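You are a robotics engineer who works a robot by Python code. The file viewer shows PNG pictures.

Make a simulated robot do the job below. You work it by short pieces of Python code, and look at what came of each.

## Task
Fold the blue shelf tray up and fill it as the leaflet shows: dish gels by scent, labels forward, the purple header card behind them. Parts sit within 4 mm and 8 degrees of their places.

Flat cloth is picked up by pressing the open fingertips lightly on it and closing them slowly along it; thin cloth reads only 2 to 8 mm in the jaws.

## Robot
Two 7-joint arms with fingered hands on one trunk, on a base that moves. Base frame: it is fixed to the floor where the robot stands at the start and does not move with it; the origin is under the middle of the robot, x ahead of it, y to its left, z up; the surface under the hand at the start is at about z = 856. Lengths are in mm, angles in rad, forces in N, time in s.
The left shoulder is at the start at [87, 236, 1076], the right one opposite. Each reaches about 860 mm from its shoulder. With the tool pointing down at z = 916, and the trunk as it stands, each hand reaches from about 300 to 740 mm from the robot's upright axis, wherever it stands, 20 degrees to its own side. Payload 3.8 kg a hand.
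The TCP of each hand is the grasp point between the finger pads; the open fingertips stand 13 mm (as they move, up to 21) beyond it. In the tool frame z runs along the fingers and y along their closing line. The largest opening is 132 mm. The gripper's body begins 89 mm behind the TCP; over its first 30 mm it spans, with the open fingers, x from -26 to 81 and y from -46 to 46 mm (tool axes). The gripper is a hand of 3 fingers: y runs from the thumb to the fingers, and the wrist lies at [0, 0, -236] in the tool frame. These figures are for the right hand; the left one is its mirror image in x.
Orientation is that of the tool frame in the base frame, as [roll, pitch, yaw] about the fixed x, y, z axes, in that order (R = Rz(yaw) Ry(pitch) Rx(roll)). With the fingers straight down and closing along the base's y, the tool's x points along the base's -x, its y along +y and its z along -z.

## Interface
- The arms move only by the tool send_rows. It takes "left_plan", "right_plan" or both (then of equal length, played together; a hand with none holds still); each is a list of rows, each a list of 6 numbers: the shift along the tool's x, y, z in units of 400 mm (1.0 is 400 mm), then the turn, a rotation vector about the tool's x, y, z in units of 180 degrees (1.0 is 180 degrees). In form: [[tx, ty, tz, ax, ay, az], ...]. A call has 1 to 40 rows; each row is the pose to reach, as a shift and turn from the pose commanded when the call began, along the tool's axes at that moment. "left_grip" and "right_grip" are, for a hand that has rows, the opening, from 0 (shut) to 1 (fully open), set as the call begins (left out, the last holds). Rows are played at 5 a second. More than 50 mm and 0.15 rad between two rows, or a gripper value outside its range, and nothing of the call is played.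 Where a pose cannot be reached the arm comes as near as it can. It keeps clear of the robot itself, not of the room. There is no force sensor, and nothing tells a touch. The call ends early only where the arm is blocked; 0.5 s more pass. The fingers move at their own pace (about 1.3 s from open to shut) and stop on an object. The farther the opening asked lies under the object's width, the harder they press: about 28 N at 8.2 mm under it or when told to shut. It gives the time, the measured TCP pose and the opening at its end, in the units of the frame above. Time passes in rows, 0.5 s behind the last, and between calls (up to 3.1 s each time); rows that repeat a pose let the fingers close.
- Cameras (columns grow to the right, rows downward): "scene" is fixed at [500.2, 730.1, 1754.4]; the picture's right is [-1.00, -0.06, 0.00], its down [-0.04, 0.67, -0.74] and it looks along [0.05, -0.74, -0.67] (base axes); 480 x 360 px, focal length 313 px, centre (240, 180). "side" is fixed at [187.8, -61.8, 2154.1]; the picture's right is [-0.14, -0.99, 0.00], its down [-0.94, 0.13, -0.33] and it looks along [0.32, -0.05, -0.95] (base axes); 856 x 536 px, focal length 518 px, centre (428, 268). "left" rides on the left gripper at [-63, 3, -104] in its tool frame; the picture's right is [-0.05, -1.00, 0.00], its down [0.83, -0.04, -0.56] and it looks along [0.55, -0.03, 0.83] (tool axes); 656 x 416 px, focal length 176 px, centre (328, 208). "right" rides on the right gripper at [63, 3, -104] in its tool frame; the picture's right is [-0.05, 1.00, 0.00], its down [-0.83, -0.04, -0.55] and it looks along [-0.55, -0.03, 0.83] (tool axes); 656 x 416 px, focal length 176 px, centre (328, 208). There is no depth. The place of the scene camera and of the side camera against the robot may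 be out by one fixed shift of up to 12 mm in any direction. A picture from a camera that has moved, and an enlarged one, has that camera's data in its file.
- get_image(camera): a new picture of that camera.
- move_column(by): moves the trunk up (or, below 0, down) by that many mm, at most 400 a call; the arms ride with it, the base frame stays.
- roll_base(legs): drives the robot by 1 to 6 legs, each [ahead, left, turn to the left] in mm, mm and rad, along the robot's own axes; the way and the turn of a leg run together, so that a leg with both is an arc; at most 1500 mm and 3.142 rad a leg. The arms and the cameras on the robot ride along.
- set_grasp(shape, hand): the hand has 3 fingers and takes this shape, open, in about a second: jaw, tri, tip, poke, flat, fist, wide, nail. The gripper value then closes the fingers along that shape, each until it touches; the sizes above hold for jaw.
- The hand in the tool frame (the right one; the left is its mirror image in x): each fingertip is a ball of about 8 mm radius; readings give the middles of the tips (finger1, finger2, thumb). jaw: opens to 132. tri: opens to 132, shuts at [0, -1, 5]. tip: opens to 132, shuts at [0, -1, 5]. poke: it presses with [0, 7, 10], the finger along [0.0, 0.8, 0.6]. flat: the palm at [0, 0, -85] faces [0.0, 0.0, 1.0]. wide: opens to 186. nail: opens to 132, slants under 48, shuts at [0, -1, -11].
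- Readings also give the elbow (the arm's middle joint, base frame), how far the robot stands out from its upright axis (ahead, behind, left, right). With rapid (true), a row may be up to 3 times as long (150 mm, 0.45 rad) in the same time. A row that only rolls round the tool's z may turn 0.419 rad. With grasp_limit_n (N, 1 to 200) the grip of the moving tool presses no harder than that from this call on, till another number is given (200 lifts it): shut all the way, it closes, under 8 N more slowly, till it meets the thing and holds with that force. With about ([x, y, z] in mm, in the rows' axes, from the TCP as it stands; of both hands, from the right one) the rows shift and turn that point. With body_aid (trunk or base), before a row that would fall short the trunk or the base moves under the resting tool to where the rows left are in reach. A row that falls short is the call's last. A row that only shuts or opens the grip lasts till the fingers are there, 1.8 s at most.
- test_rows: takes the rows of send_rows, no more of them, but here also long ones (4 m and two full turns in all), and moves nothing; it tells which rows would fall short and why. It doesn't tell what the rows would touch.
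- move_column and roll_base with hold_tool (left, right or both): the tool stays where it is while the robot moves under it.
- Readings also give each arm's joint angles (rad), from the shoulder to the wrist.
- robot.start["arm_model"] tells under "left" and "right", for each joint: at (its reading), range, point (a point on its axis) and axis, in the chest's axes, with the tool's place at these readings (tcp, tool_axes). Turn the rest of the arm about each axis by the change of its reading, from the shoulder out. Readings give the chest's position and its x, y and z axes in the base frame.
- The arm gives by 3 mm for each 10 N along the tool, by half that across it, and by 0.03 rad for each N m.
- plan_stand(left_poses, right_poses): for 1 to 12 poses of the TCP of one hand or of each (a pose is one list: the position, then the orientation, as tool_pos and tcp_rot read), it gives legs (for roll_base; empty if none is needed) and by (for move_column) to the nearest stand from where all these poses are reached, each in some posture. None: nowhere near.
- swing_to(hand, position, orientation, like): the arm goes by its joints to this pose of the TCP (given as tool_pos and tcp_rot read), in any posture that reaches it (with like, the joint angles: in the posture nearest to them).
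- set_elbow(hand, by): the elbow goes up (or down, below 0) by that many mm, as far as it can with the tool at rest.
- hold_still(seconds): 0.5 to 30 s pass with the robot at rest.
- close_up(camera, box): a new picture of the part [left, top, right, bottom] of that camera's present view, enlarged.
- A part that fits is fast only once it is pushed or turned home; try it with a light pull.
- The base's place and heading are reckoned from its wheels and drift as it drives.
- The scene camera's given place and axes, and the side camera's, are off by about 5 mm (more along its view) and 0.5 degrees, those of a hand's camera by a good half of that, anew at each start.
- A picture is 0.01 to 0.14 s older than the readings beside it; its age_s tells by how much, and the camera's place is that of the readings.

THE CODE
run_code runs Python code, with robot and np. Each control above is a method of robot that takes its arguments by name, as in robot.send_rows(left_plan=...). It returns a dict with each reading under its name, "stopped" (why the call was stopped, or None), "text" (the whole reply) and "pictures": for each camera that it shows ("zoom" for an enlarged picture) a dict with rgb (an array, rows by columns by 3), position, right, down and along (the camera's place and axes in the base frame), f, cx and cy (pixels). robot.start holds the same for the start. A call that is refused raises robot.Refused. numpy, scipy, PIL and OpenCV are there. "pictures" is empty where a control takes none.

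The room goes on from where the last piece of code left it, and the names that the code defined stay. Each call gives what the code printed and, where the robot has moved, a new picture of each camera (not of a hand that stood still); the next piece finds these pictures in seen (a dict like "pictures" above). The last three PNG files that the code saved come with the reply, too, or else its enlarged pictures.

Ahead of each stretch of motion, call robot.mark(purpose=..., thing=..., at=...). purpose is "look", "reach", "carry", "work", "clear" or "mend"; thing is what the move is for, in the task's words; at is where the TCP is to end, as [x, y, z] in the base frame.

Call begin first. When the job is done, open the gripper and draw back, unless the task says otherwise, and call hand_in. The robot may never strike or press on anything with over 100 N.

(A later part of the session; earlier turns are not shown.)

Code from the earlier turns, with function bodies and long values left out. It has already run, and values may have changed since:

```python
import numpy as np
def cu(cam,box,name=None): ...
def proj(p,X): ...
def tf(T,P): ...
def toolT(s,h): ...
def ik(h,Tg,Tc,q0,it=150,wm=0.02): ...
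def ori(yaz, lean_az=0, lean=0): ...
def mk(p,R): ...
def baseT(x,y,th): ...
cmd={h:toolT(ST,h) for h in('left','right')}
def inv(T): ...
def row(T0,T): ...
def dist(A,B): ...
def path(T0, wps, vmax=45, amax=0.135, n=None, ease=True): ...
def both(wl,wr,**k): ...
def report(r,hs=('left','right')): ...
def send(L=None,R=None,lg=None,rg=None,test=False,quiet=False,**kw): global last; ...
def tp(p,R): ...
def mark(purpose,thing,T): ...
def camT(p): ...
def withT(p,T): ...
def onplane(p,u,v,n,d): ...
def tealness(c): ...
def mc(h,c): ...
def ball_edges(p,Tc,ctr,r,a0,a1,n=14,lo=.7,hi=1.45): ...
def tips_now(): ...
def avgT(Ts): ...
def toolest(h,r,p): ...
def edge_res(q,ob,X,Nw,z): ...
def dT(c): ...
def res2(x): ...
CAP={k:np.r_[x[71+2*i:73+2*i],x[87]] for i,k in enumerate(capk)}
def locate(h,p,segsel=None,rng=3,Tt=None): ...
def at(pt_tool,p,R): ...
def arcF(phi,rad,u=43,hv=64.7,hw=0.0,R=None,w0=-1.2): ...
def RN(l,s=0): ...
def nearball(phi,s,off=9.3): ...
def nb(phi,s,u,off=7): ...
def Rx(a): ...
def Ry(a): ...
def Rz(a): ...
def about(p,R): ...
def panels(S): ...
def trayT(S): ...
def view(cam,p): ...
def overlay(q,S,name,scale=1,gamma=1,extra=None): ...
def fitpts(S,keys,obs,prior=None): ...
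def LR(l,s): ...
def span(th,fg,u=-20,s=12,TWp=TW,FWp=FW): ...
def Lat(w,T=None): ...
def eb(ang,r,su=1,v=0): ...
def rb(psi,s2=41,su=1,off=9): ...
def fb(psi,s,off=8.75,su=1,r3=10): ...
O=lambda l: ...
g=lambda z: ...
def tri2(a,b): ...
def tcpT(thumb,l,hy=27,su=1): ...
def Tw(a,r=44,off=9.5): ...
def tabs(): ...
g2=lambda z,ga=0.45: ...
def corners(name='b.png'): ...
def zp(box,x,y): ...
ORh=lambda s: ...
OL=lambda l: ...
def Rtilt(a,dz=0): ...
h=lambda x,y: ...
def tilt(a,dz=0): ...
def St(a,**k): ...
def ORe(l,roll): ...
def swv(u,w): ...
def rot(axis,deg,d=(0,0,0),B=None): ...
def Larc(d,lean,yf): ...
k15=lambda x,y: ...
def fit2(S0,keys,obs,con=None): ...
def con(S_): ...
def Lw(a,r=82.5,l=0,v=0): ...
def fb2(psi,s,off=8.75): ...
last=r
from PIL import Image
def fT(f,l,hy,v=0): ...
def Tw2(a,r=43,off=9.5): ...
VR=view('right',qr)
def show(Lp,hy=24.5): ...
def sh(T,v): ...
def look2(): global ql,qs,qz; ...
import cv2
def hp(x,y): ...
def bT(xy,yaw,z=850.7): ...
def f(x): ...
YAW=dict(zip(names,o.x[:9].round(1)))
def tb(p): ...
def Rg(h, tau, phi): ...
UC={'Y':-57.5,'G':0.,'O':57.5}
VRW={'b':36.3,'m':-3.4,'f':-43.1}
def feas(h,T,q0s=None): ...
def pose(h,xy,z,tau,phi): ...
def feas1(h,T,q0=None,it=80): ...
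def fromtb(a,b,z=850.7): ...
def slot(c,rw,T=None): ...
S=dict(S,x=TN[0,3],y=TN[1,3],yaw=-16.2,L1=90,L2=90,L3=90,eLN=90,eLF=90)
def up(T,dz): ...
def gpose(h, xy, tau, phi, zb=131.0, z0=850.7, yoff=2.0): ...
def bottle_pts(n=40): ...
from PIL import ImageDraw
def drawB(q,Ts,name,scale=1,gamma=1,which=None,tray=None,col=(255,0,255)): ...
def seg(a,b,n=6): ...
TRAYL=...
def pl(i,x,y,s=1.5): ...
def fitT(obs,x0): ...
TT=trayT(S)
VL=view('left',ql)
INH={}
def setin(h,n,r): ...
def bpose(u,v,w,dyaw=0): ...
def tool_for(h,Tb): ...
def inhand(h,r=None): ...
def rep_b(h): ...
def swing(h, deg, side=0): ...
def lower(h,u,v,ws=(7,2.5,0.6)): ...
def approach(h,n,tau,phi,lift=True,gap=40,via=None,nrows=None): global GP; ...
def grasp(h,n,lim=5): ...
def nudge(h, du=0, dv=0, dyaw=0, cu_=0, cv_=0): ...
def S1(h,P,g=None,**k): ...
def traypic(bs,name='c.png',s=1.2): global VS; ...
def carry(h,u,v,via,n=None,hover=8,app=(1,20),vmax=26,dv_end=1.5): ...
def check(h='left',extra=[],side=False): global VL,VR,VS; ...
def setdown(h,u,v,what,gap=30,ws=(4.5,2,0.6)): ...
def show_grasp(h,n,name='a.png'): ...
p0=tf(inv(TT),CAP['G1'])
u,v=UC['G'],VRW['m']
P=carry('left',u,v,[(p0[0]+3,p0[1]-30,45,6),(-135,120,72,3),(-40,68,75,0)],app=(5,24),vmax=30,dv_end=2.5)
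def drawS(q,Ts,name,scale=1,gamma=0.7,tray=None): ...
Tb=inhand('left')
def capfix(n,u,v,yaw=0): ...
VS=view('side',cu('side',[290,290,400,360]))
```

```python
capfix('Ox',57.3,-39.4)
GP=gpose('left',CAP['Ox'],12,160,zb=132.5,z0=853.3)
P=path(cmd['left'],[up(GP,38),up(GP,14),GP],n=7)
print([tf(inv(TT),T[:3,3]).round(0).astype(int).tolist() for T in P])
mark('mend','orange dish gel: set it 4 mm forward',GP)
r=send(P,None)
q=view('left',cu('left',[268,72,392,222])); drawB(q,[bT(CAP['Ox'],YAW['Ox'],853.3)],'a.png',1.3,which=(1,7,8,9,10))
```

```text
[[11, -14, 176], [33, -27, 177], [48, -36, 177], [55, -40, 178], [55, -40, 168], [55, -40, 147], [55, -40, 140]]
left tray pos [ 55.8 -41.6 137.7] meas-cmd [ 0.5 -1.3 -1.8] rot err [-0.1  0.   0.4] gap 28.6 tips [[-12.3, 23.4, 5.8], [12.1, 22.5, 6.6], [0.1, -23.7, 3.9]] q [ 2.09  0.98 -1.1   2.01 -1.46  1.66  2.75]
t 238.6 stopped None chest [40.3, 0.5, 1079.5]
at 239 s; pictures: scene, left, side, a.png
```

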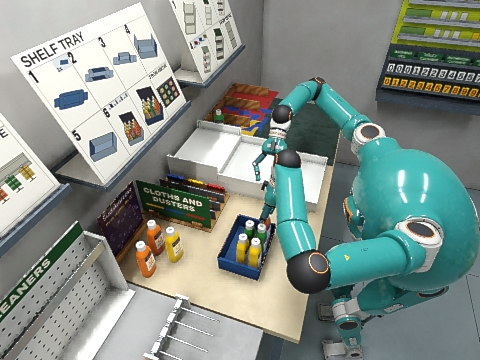

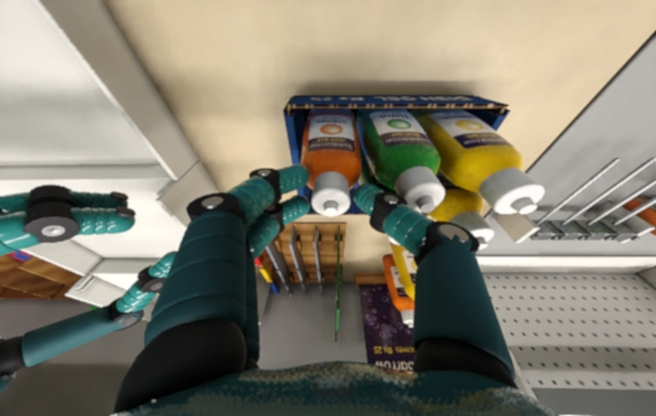

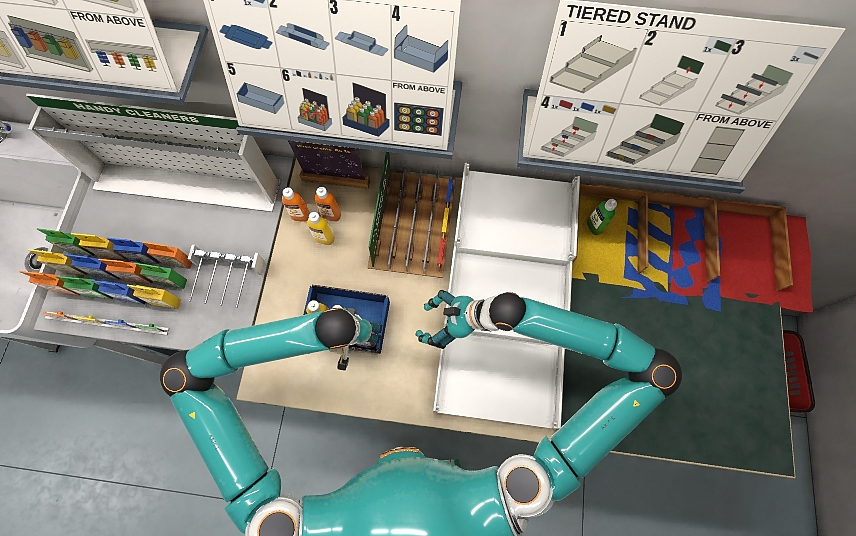

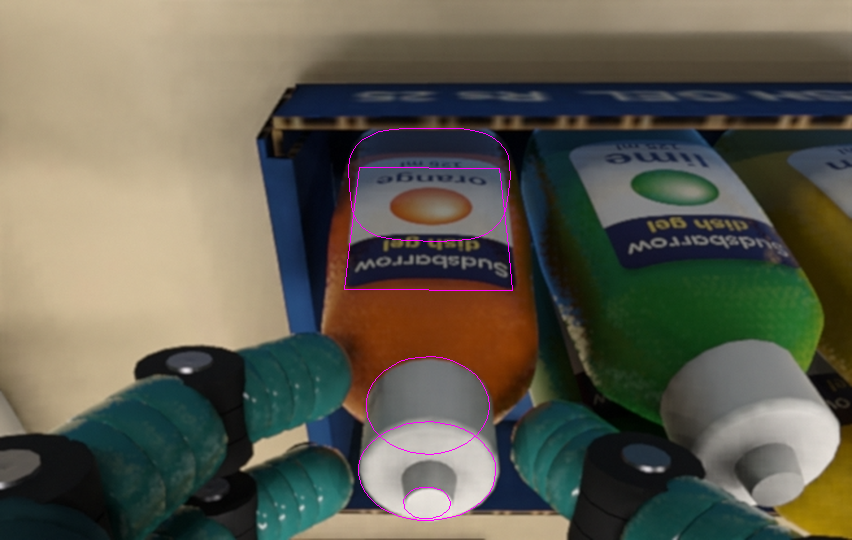

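```python
r=send([cmd['left']],None,lg=0,grasp_limit_n=5)
INH['left']=inv(toolT(r,'left'))@bT(CAP['Ox'],YAW['Ox'],853.3)
swing('left',0.5)
u,v=UC['O'],VRW['f']
e=toolT(last,'left')[:3,3]-cmd['left'][:3,3]; e[2]=0
P=[up(cmd['left'],4)]
for w in (5,3.5):
    T=tool_for('left',bpose(u,v-0.5,w)); T[:3,3]-=e*0.8; P.append(T)
r=send(P,None); rep_b('left'); check()
```

```text
left tray pos [ 55.5 -41.4 137.5] meas-cmd [ 0.3 -1.2 -2. ] rot err [-0.1  0.   0.4] gap 16.4 tips [[-12.0, 15.4, 5.8], [11.6, 15.2, 6.4], [0.2, -18.4, 3.8]] q [ 2.09  0.98 -1.1   2.01 -1.46  1.66  2.75]
t 239.7 stopped None chest [40.4, 0.5, 1079.4]
left tray pos [ 55.  -44.8 140.2] meas-cmd [-0.5 -0.2 -0.8] rot err [ 0.  -0.2 -0.2] gap 15.4 tips [[-11.3, 16.0, 5.8], [11.8, 15.6, 5.5], [0.3, -17.8, 5.1]] q [ 2.09  0.99 -1.09  2.02 -1.44  1.67  2.75]
t 240.8 stopped None chest [40.4, 0.5, 1079.5]
bottle in tray [ 57.3 -42.8   5.3] rot [ 0.  -0.2 -0.2]
at 241 s; pictures: scene, left, side, a.png, b.png
```

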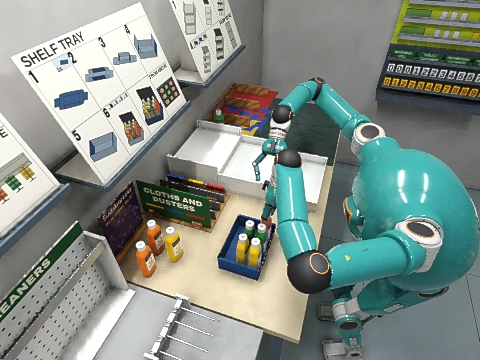

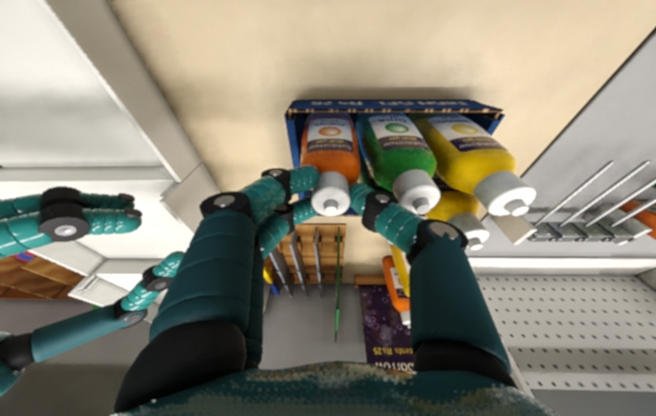

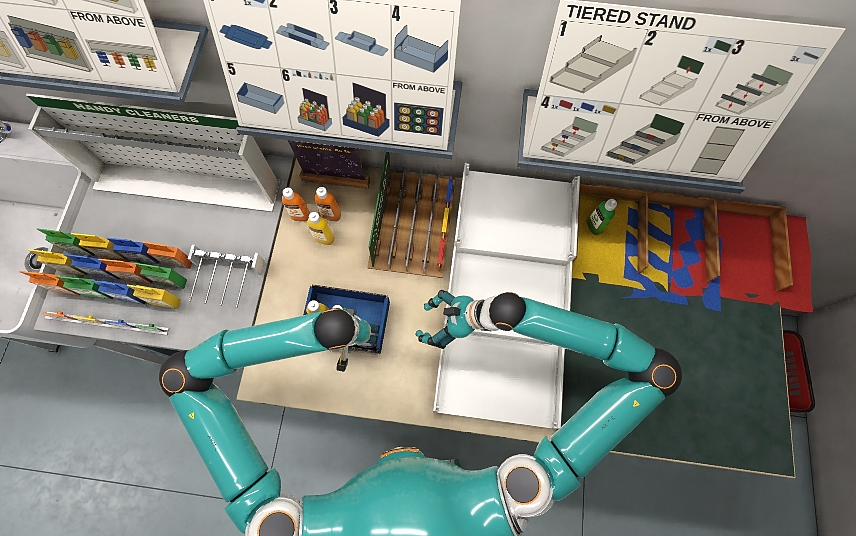

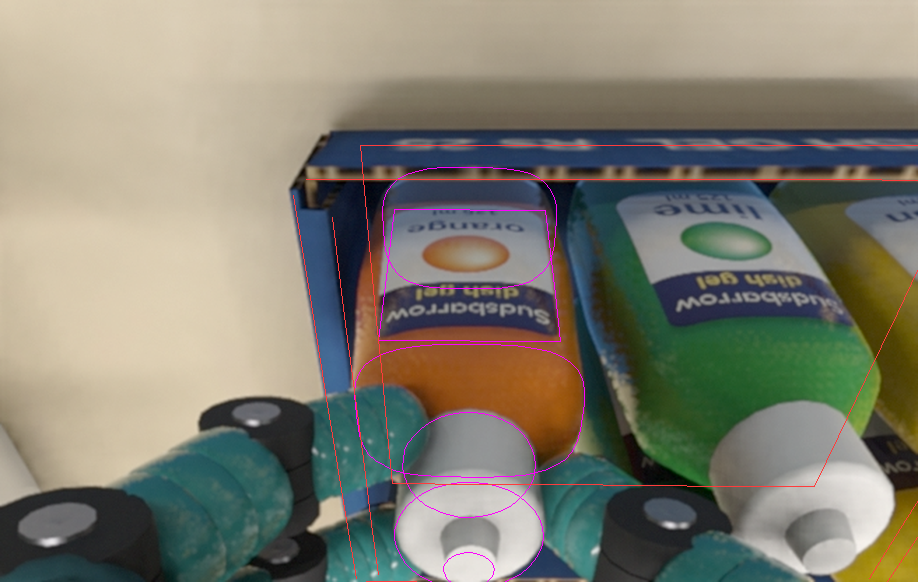

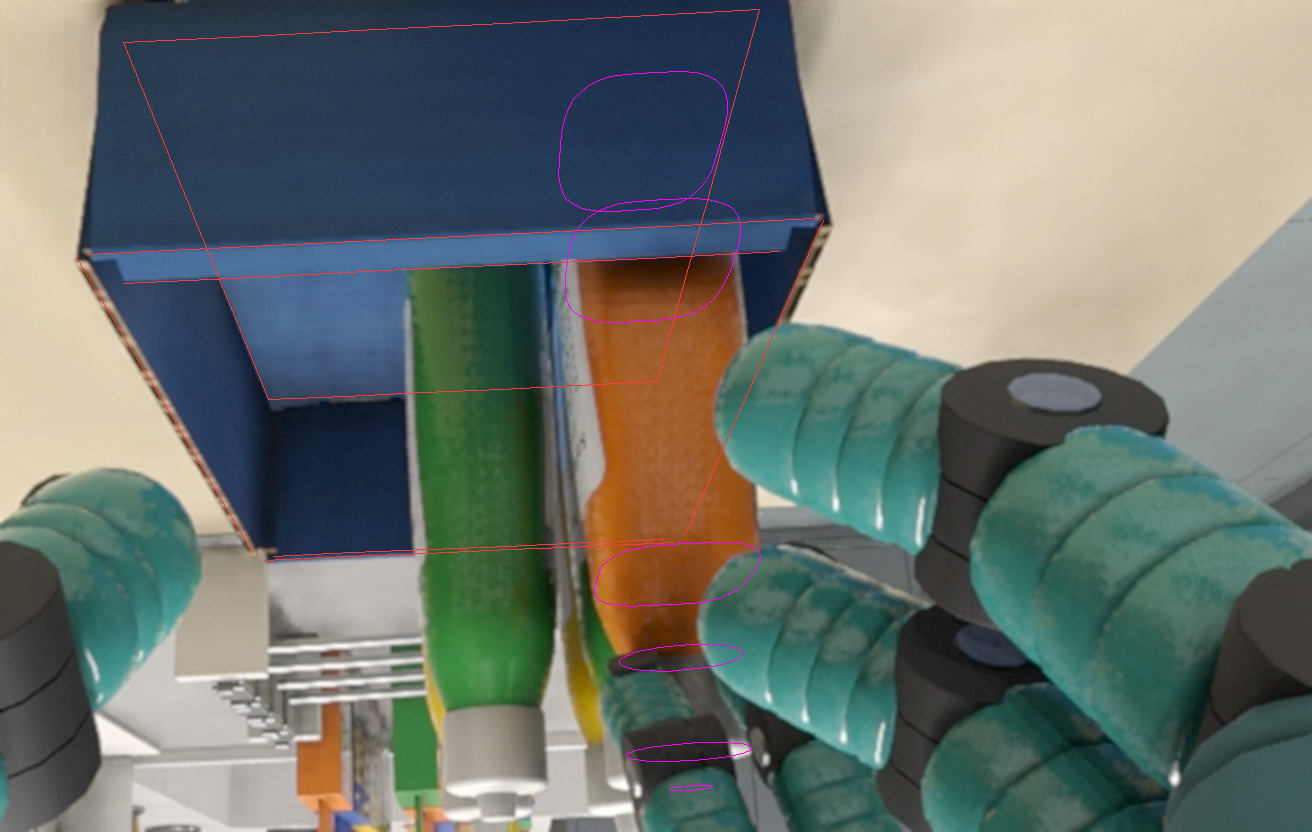

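```python
nudge('left',du=0.6,dv=1.2); rep_b('left')
setdown('left',u,v-0.5,'orange dish gel',ws=(2.5,0.8))
P=approach('left','O1',35,168,lift=False)
print([tf(inv(TT),T[:3,3]).round(0).astype(int).tolist() for T in P])
r=send(P+[up(P[-1],15)],None,test=True)
```

```text
bottle in tray [ 57.9 -41.6   5.3] rot [ 0.6 -0.5 -0.2]
left tray pos [ 56.7 -45.  137.9] meas-cmd [ 0.7  0.4 -0.4] rot err [ 0.5 -0.1 -0.2] gap 15.3 tips [[-11.9, 16.5, 5.6], [11.8, 15.6, 5.5], [0.3, -17.8, 5.1]] q [ 2.09  0.98 -1.1   2.02 -1.44  1.67  2.76]
t 241.5 stopped None chest [40.3, 0.5, 1079.5]
bottle in tray [ 58.7 -42.    3. ] rot [ 0.5 -0.1 -0.2]
[[35, -26, 174], [1, 7, 174], [-31, 38, 174], [-59, 68, 174], [-84, 96, 174], [-107, 123, 174], [-126, 148, 174], [-143, 172, 174], [-157, 194, 174], [-168, 215, 174], [-177, 235, 174], [-184, 253, 174], [-187, 270, 151], [-187, 271, 136]]
every row is in reach
left fingertips at the last pose, as now bent (base frame): [[811.0, 178.0, 990.0], [830.0, 174.0, 1003.0], [829.0, 222.0, 998.0]]
at 244 s; pictures: scene, left, side
```

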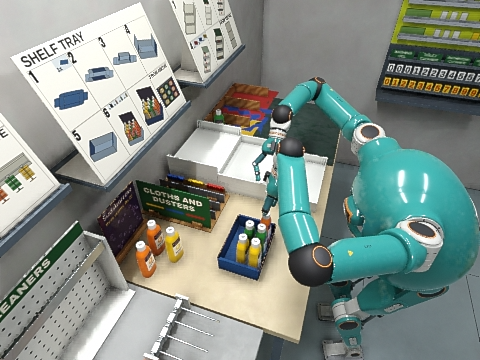

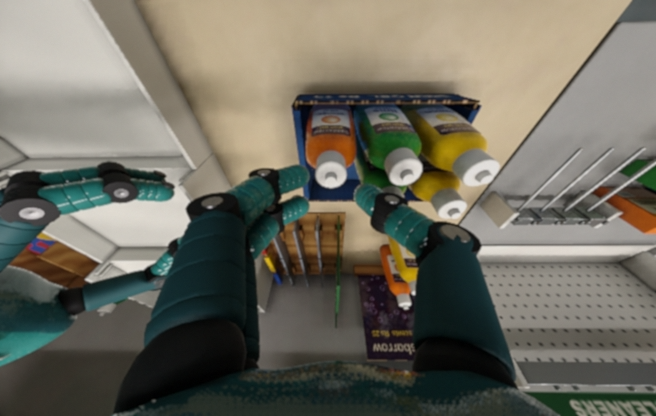

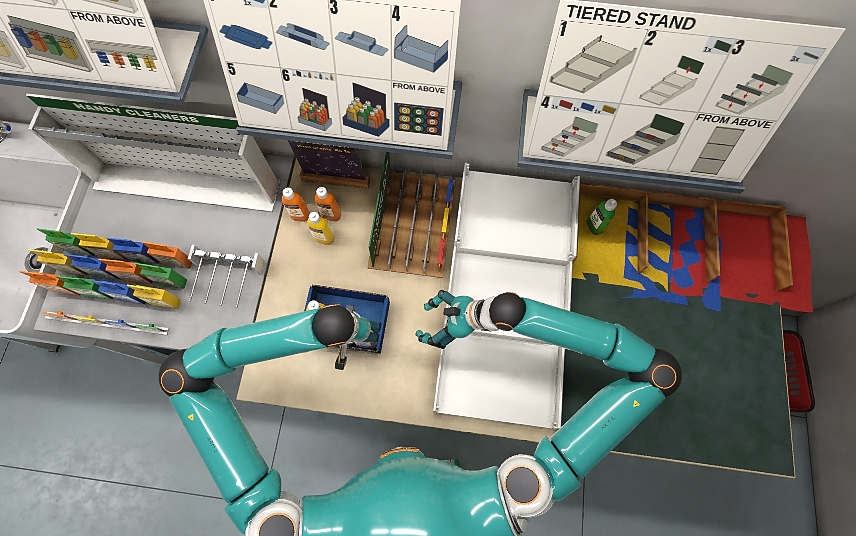

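```python
def approach(h,n,tau,phi,via=None,nrows=None,z0=850.7):
    global GP
    GP=gpose(h,CAP[n]+np.array([-0.5,0,0]),tau,phi,zb=132.3,z0=z0)
    T0=cmd[h]
    d=np.array([np.cos(np.radians(phi)),np.sin(np.radians(phi)),0])
    pre=up(GP,40); pre[:3,3]+=d*18
    P=path(T0,(via or [])+[pre,up(GP,12),GP],n=nrows,vmax=38)
    # arch the middle of the way
    m=len(P)-3
    for i in range(m): P[i]=up(P[i],12*min(1,(i+1)/1.5,(m-i)/3))
    return P
P=approach('left','O1',35,168)
mark('reach','orange dish gel',GP)
r=send(P,None,lg=38/186)
def show_grasp(h,n,name='a.png',z=850.7):
    q=view(h,cu(h,[258,50,402,226])); drawB(q,[bT(CAP[n],YAW[n],z)],name,1.5,which=(1,7,8,9,10)); return q
V0=show_grasp('left','O1'); traypic(['Yf','Gf','Of','Ym','Gm'])
```

```text
left tray pos [-187.7  271.1  135.6] meas-cmd [-1.1  0.5 -0.4] rot err [-0.1 -0.2 -0.3] gap 38.3 tips [[-11.9, 26.7, 5.6], [12.7, 27.7, 5.0], [-0.4, -27.8, 4.1]] q [ 2.04  0.72 -1.11  0.6  -1.76  1.17  1.69]
t 246.9 stopped None chest [40.5, -0.1, 1075.9]
at 247 s; pictures: scene, left, side, a.png, c.png
```

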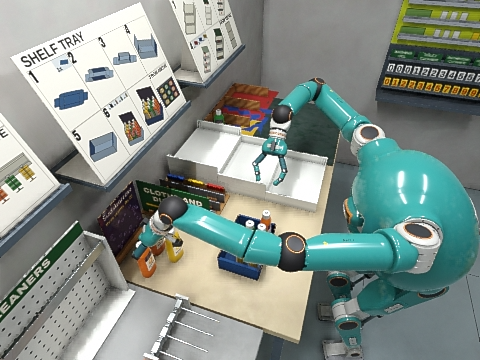

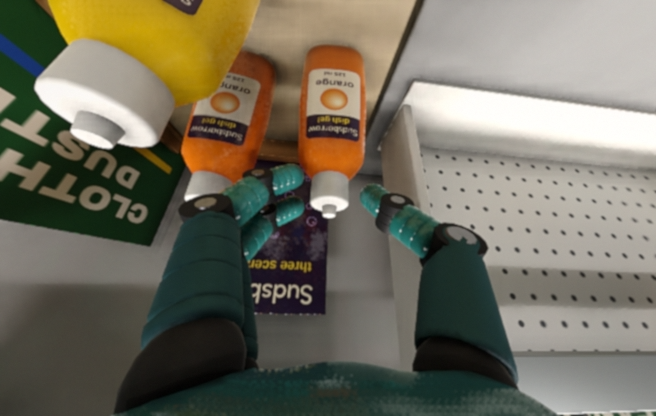

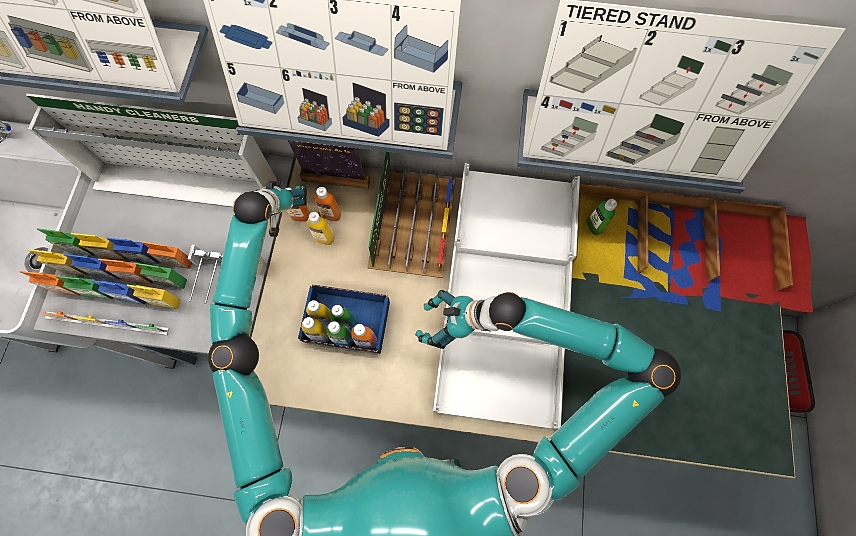

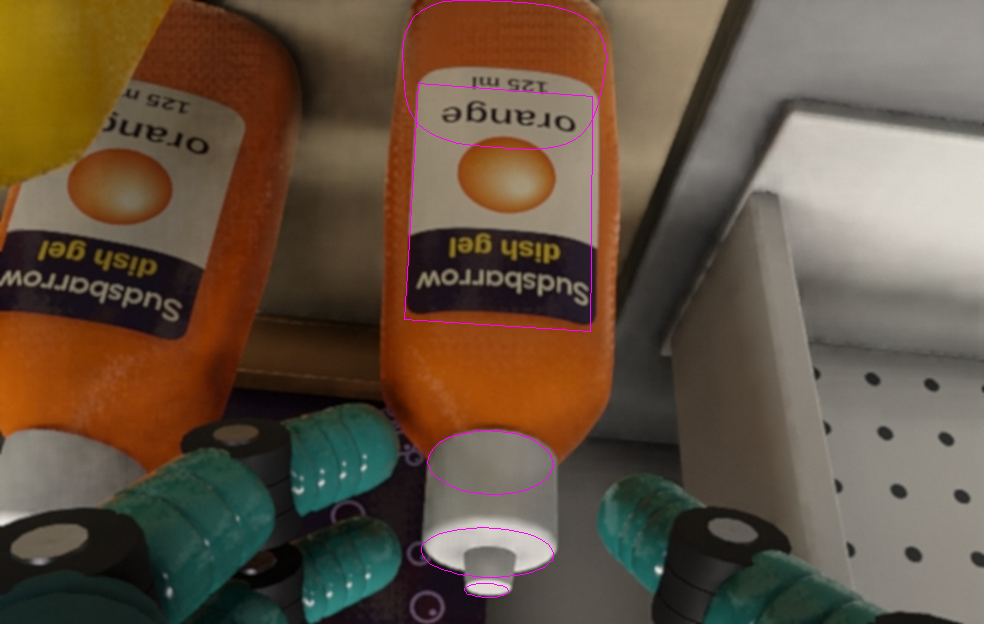

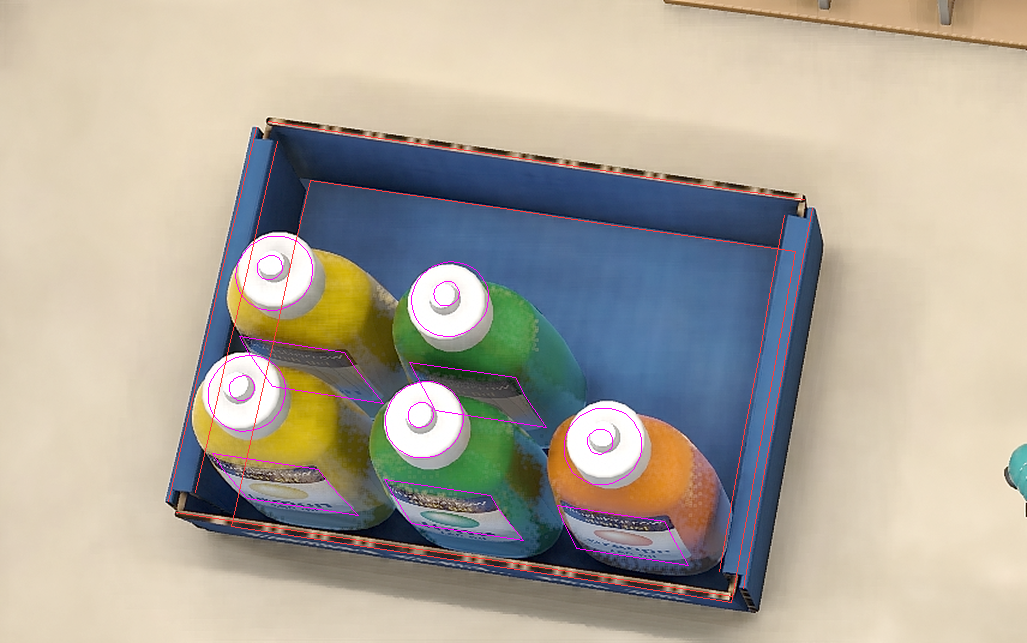

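```python
r=grasp('left','O1')
p0=tf(inv(TT),CAP['O1']); print(p0)
swing('left',5.0)
u,v=UC['O'],VRW['m']
def carry(h,u,v,via,n=None,hover=8,app=(1,20),vmax=26,dv_end=1.5,first=None,du_end=None):
    wps=[first if first is not None else up(cmd[h],22)]+[tool_for(h,bpose(*p)) for p in via]+[tool_for(h,bpose(u+app[0],v+app[1],70)),tool_for(h,bpose(u+app[0]*0.8,v+max(dv_end+1,min(app[1],14)*0.7),42)),tool_for(h,bpose(u+(app[0]*0.3 if du_end is None else du_end),v+dv_end,hover))]
    P=path(cmd[h],wps,n=n,vmax=vmax)
    print([tf(inv(TT),(T@INH[h])[:3,3]).round(0).astype(int).tolist() for T in P])
    return P
f0=up(cmd['left'],15); f0[:3,3]-=TT[:3,1]*5
P=carry('left',u,v,[(p0[0],p0[1]-55,38,3),(-178,160,66,2),(-115,108,75,1),(5,70,75,0)],app=(1.5,26),vmax=36,dv_end=5,first=f0,du_end=1)
r=send(P,None,test=True)
```

```text
left tray pos [-187.7  271.   135.5] meas-cmd [-1.2  0.4 -0.5] rot err [-0.1 -0.2 -0.2] gap 19.6 tips [[-11.6, 19.0, 5.2], [12.6, 16.1, 5.7], [-0.2, -19.5, 4.0]] q [ 2.04  0.72 -1.11  0.6  -1.76  1.17  1.69]
t 248.4 stopped None chest [40.6, -0.2, 1075.9]
[-184.89  273.82  147.99]
[[-185, 278, 18], [-185, 240, 34], [-184, 203, 49], [-181, 172, 65], [-168, 144, 72], [-140, 122, 76], [-109, 105, 78], [-76, 94, 78], [-41, 86, 78], [-8, 76, 78], [23, 59, 77], [52, 34, 75], [60, 13, 61], [59, 3, 27], [58, 2, 11]]
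every row is in reach
left fingertips at the last pose, as now bent (base frame): [[479.0, 30.0, 986.0], [500.0, 28.0, 998.0], [499.0, 64.0, 993.0]]
at 248 s; pictures: scene, left, side
```

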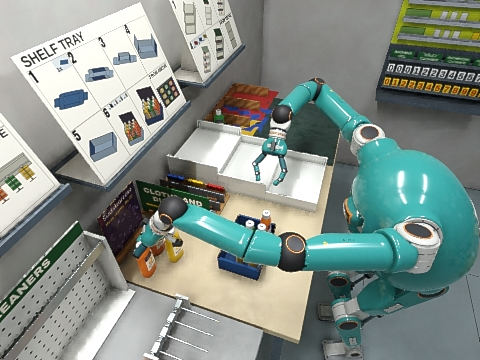

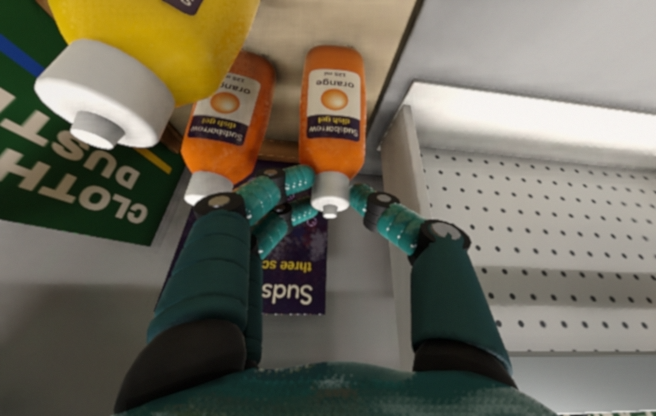

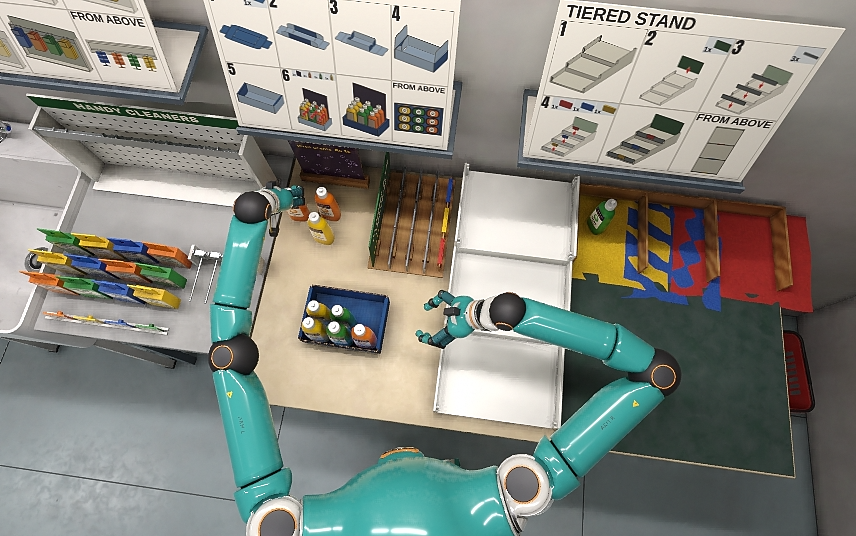

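```python
def carry(h,u,v,via,n=None,hover=8,app=(1,20),vmax=34,dv_end=1.5,first=None,du_end=None,nend=5):
    wps=[first if first is not None else up(cmd[h],22)]+[tool_for(h,bpose(*p)) for p in via]+[tool_for(h,bpose(u+app[0],v+app[1],71))]
    P=path(cmd[h],wps,n=n,vmax=vmax)
    P+=path(P[-1],[tool_for(h,bpose(u+app[0]*0.8,v+max(dv_end+1,min(app[1],14)*0.7),44)),tool_for(h,bpose(u+(app[0]*0.3 if du_end is None else du_end),v+dv_end,hover))],n=nend)
    print([tf(inv(TT),(T@INH[h])[:3,3]).round(0).astype(int).tolist() for T in P])
    return P
P=carry('left',u,v,[(p0[0],p0[1]-55,38,3),(-178,160,66,2),(-115,108,75,1),(10,70,75,0)],app=(1.5,24),vmax=38,dv_end=5,first=f0,du_end=1,nend=4)
mark('carry','orange dish gel',tool_for('left',bpose(u,v,0)))
r=send(P,None); rep_b('left')
def check(h='left'):
    global VL,VR,VS
    Tb=inhand(h)
    drawS(view(h,cu(h,[268,110,398,222])),[Tb],'a.png',1.3,tray=TT)
    o='right' if h=='left' else 'left'
    q=robot.get_image(camera=o)['pictures'][o]; c=proj(view(o,q),tf(Tb,np.array([0,0,70.])))
    bx=[int(c[0]-85),int(c[1]-54),int(c[0]+85),int(c[1]+54)]
    if bx[0]>=0 and bx[1]>=0 and bx[2]<656 and bx[3]<416:
        drawS(view(o,cu(o,bx)),[Tb],'b.png',1.6,tray=TT)
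    drawS(view('side',cu('side',[290,282,400,352])),[Tb],'c.png',1.0)
check()
```

```text
[[-185, 278, 18], [-185, 239, 34], [-184, 203, 49], [-181, 171, 65], [-167, 143, 72], [-137, 121, 77], [-106, 104, 78], [-73, 94, 78], [-36, 87, 78], [-3, 77, 78], [24, 59, 77], [49, 34, 75], [59, 21, 74], [59, 13, 63], [59, 6, 43], [59, 2, 21], [58, 2, 11]]
left tray pos [ 55.5  -0.9 146.1] meas-cmd [ 0.  -0.3 -0.2] rot err [0.  0.1 0.1] gap 19.0 tips [[-12.0, 17.6, 4.7], [12.6, 16.1, 5.7], [0.3, -17.2, 3.5]] q [ 2.06  1.01 -1.11  2.15 -1.78  1.56  2.9 ]
t 252.3 stopped None chest [39.7, 0.6, 1081.8]
bottle in tray [58.2  1.4 10.4] rot [0.  0.1 0.1]
at 252 s; pictures: scene, left, side, a.png, b.png, c.png
```

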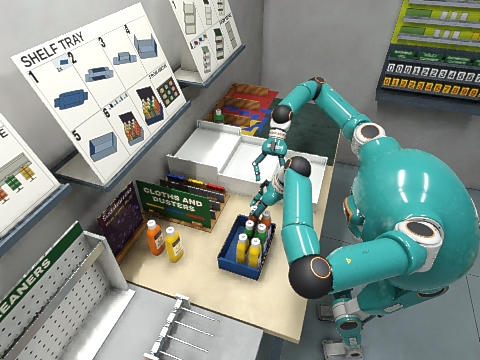

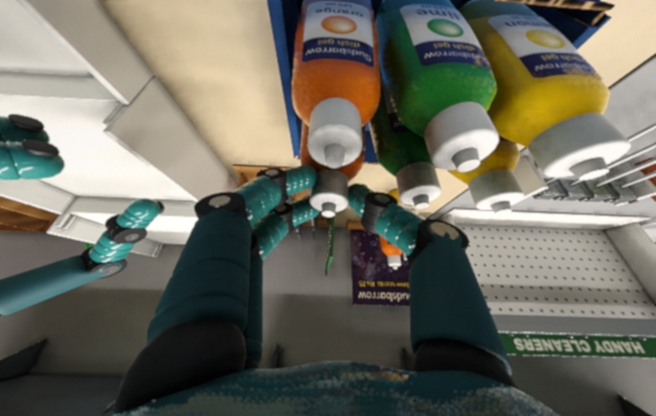

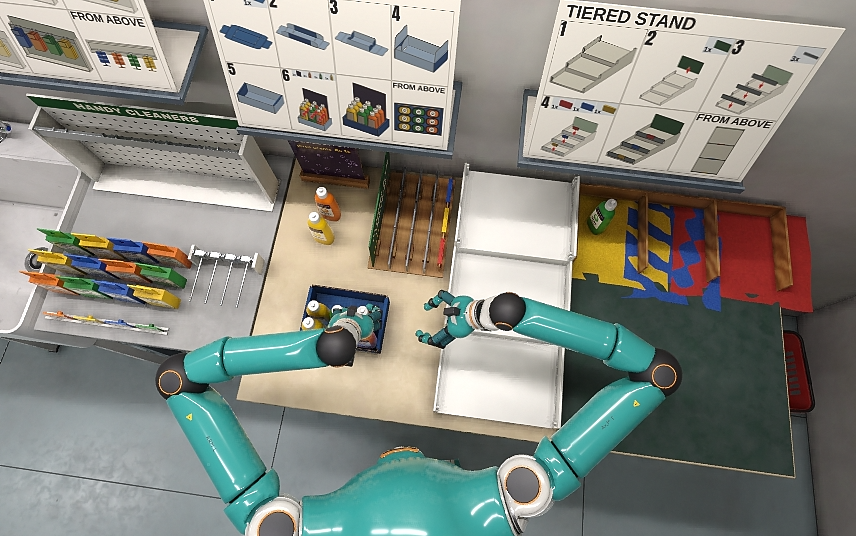

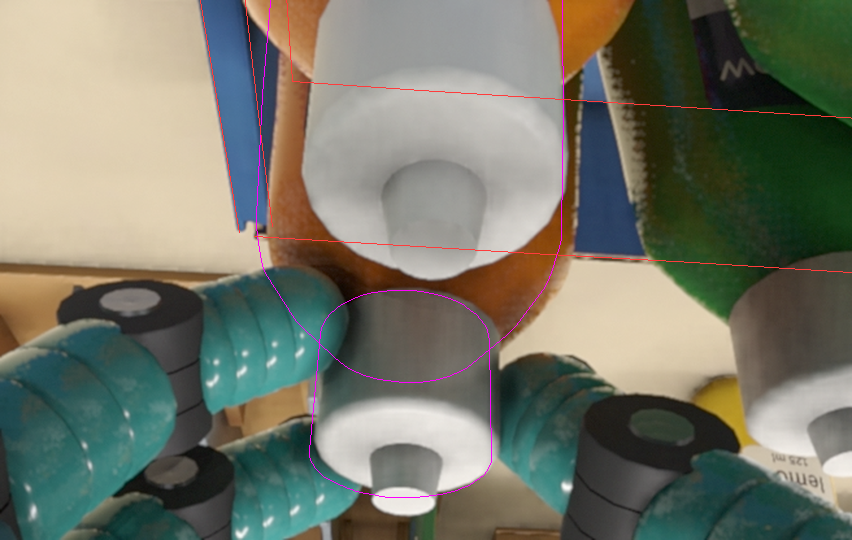

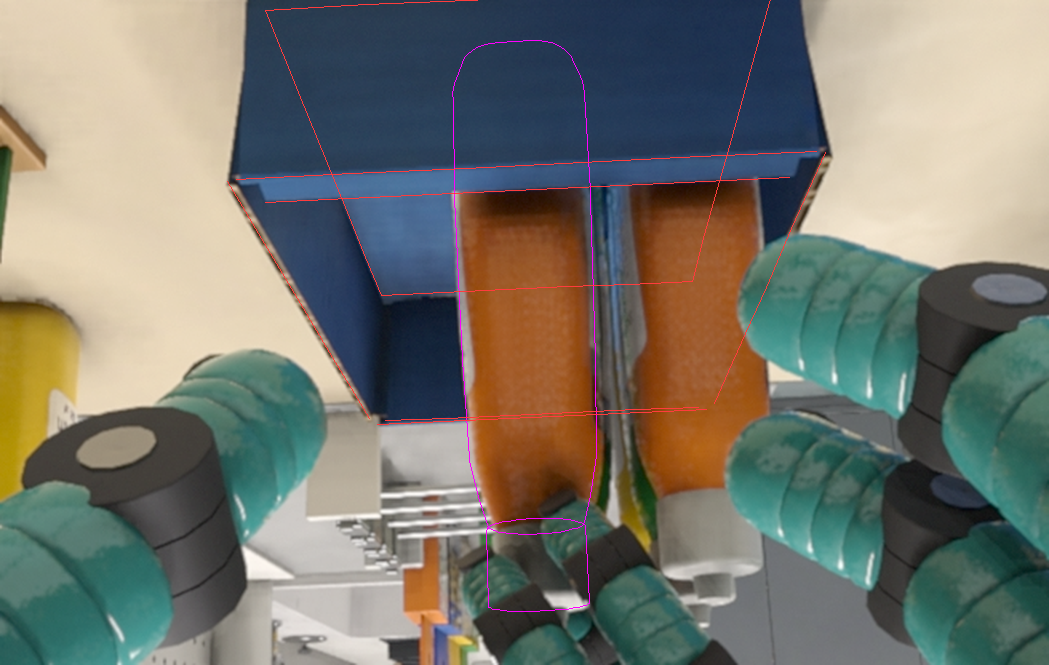

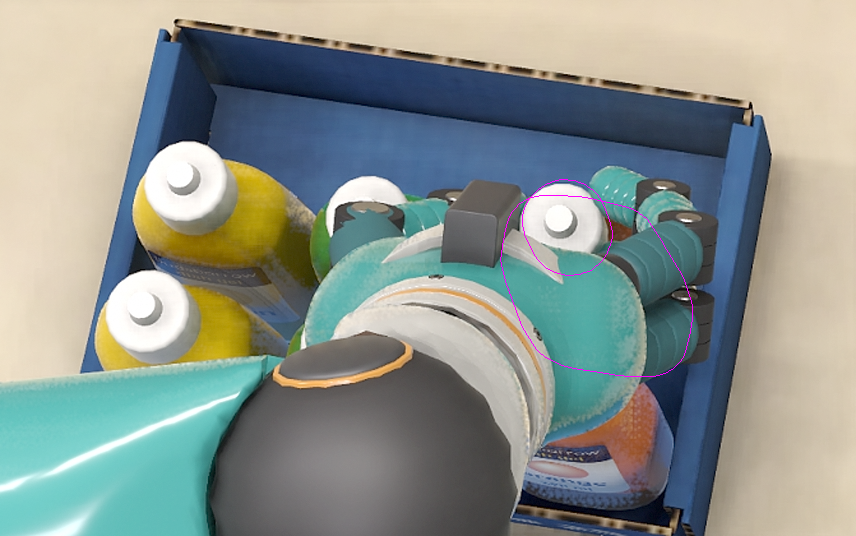

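```python
nudge('left',du=-5.0,dv=0.3,cu_=-0.6,cv_=-0.6); rep_b('left')
r=lower('left',u,v-0.3,ws=(6,4.5)); rep_b('left'); check()
```

```text
bottle in tray [53.2  1.7 10.5] rot [0.4 2.1 0.1]
left tray pos [ 55.7  -4.5 140.8] meas-cmd [ 0.9  0.6 -1.9] rot err [-0.1 -0.1  0. ] gap 19.0 tips [[-12.0, 17.6, 4.7], [12.6, 16.1, 5.7], [0.3, -17.2, 3.5]] q [ 2.04  1.03 -1.1   2.16 -1.76  1.53  2.9 ]
t 252.9 stopped None chest [39.7, 0.5, 1081.8]
bottle in tray [58.7 -3.   5.2] rot [-0.1 -0.1  0. ]
at 253 s; pictures: scene, left, side, a.png, b.png, c.png
```

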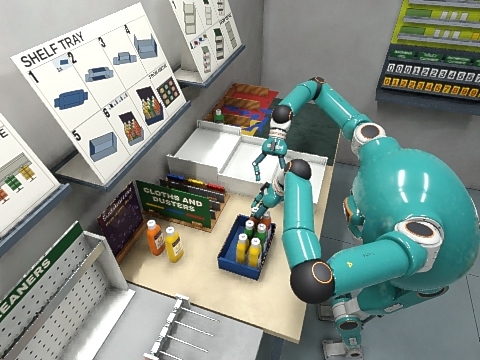

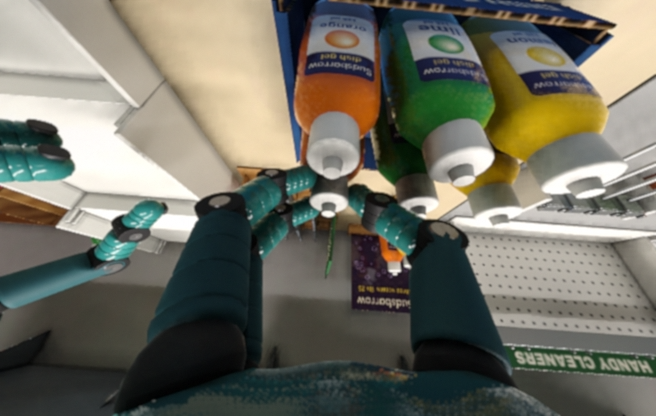

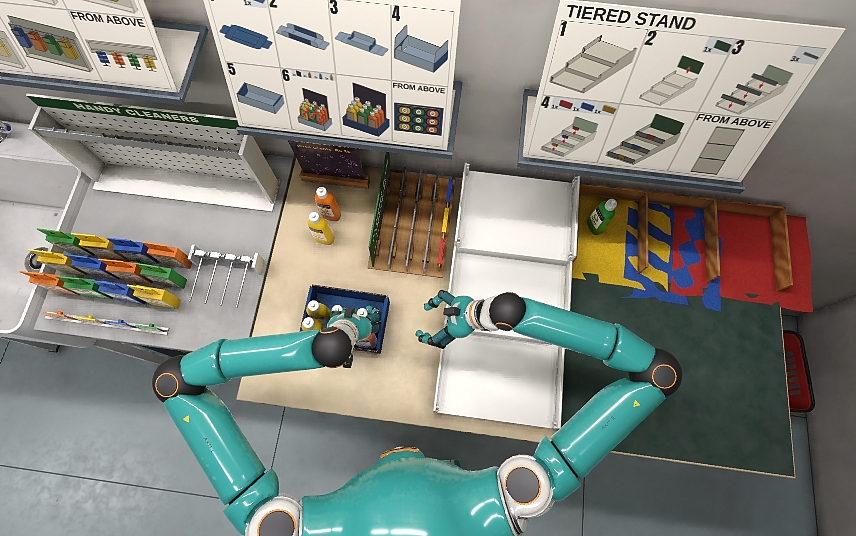

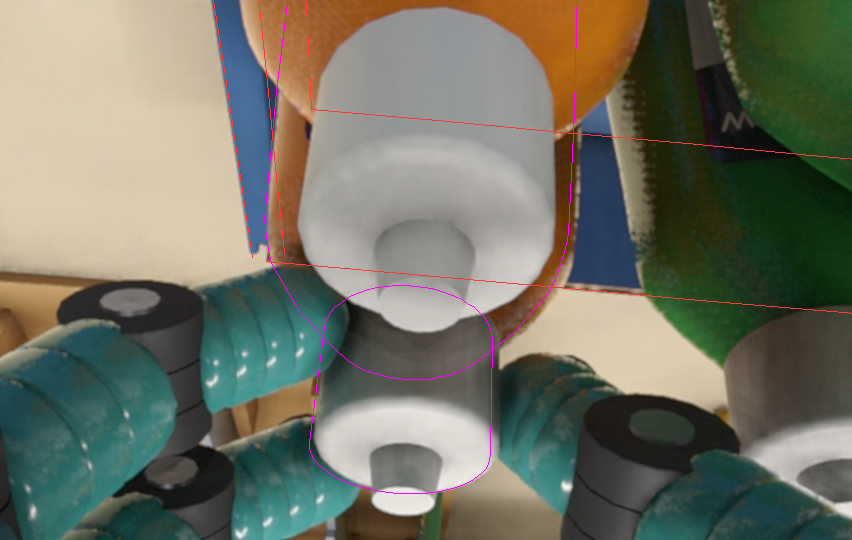

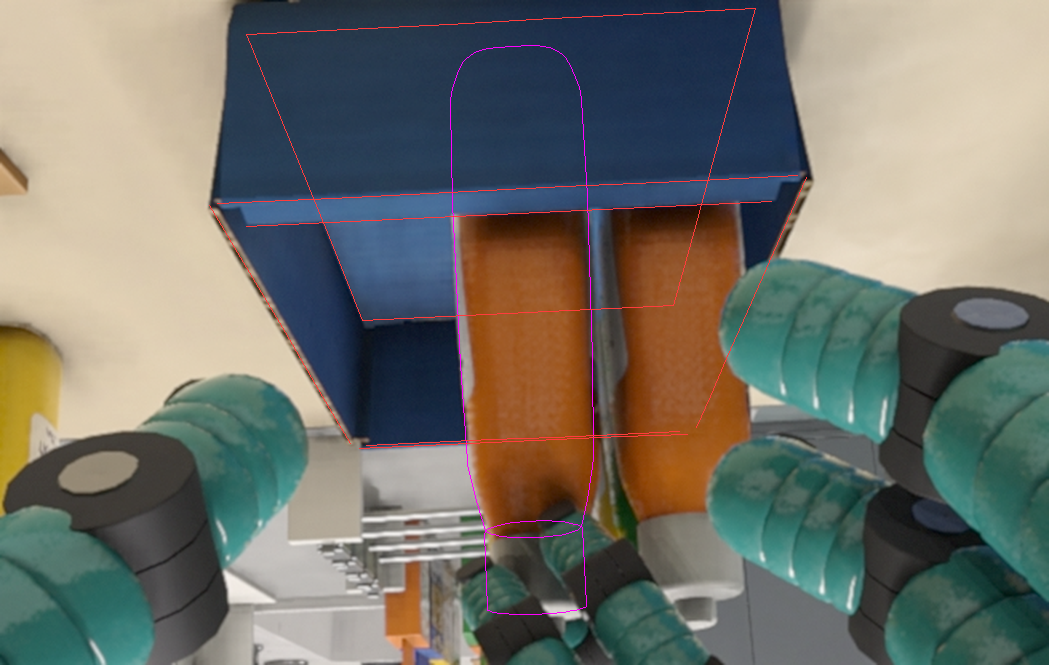

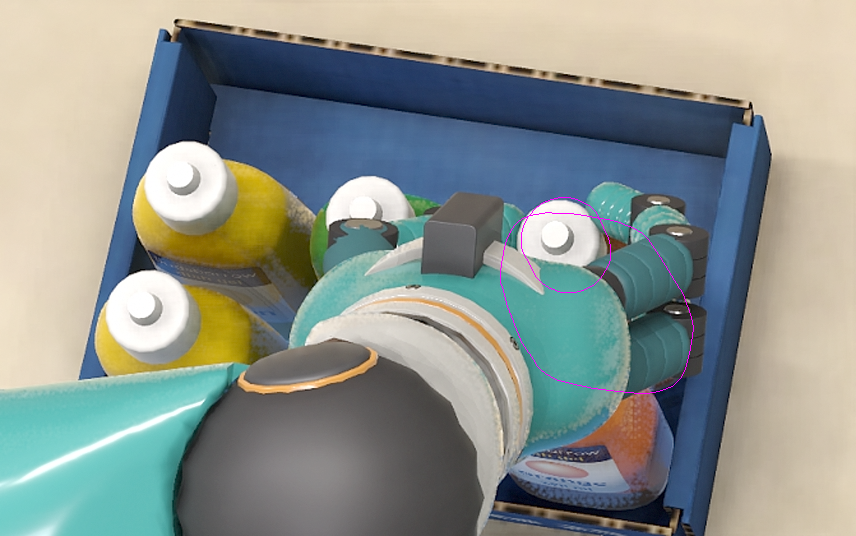

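```python
def putdown(h,dz,what,gap=30,d=(0,0)):
    T=cmd[h].copy(); T[:3,3]+=TT[:3,0]*d[0]+TT[:3,1]*d[1]
    r=S1(h,[up(T,-dz*0.6),up(T,-dz)]); rep_b(h)
    T=cmd[h]; mark('clear',what,up(T,36))
    r=S1(h,[T,up(T,3),up(T,18),up(T,36)],gap/186,quiet=True)
putdown('left',3.8,'orange dish gel',d=(0,-0.6))
P=approach('left','Y2',24,156)
print([tf(inv(TT),T[:3,3]).round(0).astype(int).tolist() for T in P])
mark('reach','lemon dish gel',GP)
r=send(P,None,lg=38/186)
V0=show_grasp('left','Y2'); traypic(['Yf','Gf','Of','Ym','Gm','Om'])
```

```text
left tray pos [ 54.1  -6.4 138.8] meas-cmd [-0.7 -0.7 -0.1] rot err [-0.1 -0.1  0.1] gap 19.0 tips [[-12.0, 17.6, 4.7], [12.6, 16.1, 5.7], [0.3, -17.2, 3.5]] q [ 2.04  1.03 -1.1   2.17 -1.77  1.53  2.91]
t 253.6 stopped None chest [39.7, 0.6, 1081.8]
bottle in tray [57.1 -5.   3.2] rot [-0.1 -0.1  0.1]
[[32, 13, 183], [-3, 44, 188], [-33, 74, 188], [-57, 102, 188], [-76, 128, 188], [-91, 153, 184], [-102, 175, 180], [-109, 196, 176], [-108, 216, 152], [-108, 216, 136]]
left tray pos [-108.1  214.4  136.1] meas-cmd [-0.3 -1.7 -0.3] rot err [ 0.1 -0.3  0.1] gap 37.5 tips [[-12.2, 26.9, 5.0], [11.5, 27.2, 4.7], [-0.1, -27.8, 4.2]] q [ 2.03  0.78 -1.11  0.89 -1.68  1.39  1.72]
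t 258.0 stopped None chest [39.4, 0.8, 1082.3]
at 258 s; pictures: scene, left, side, a.png, c.png
```

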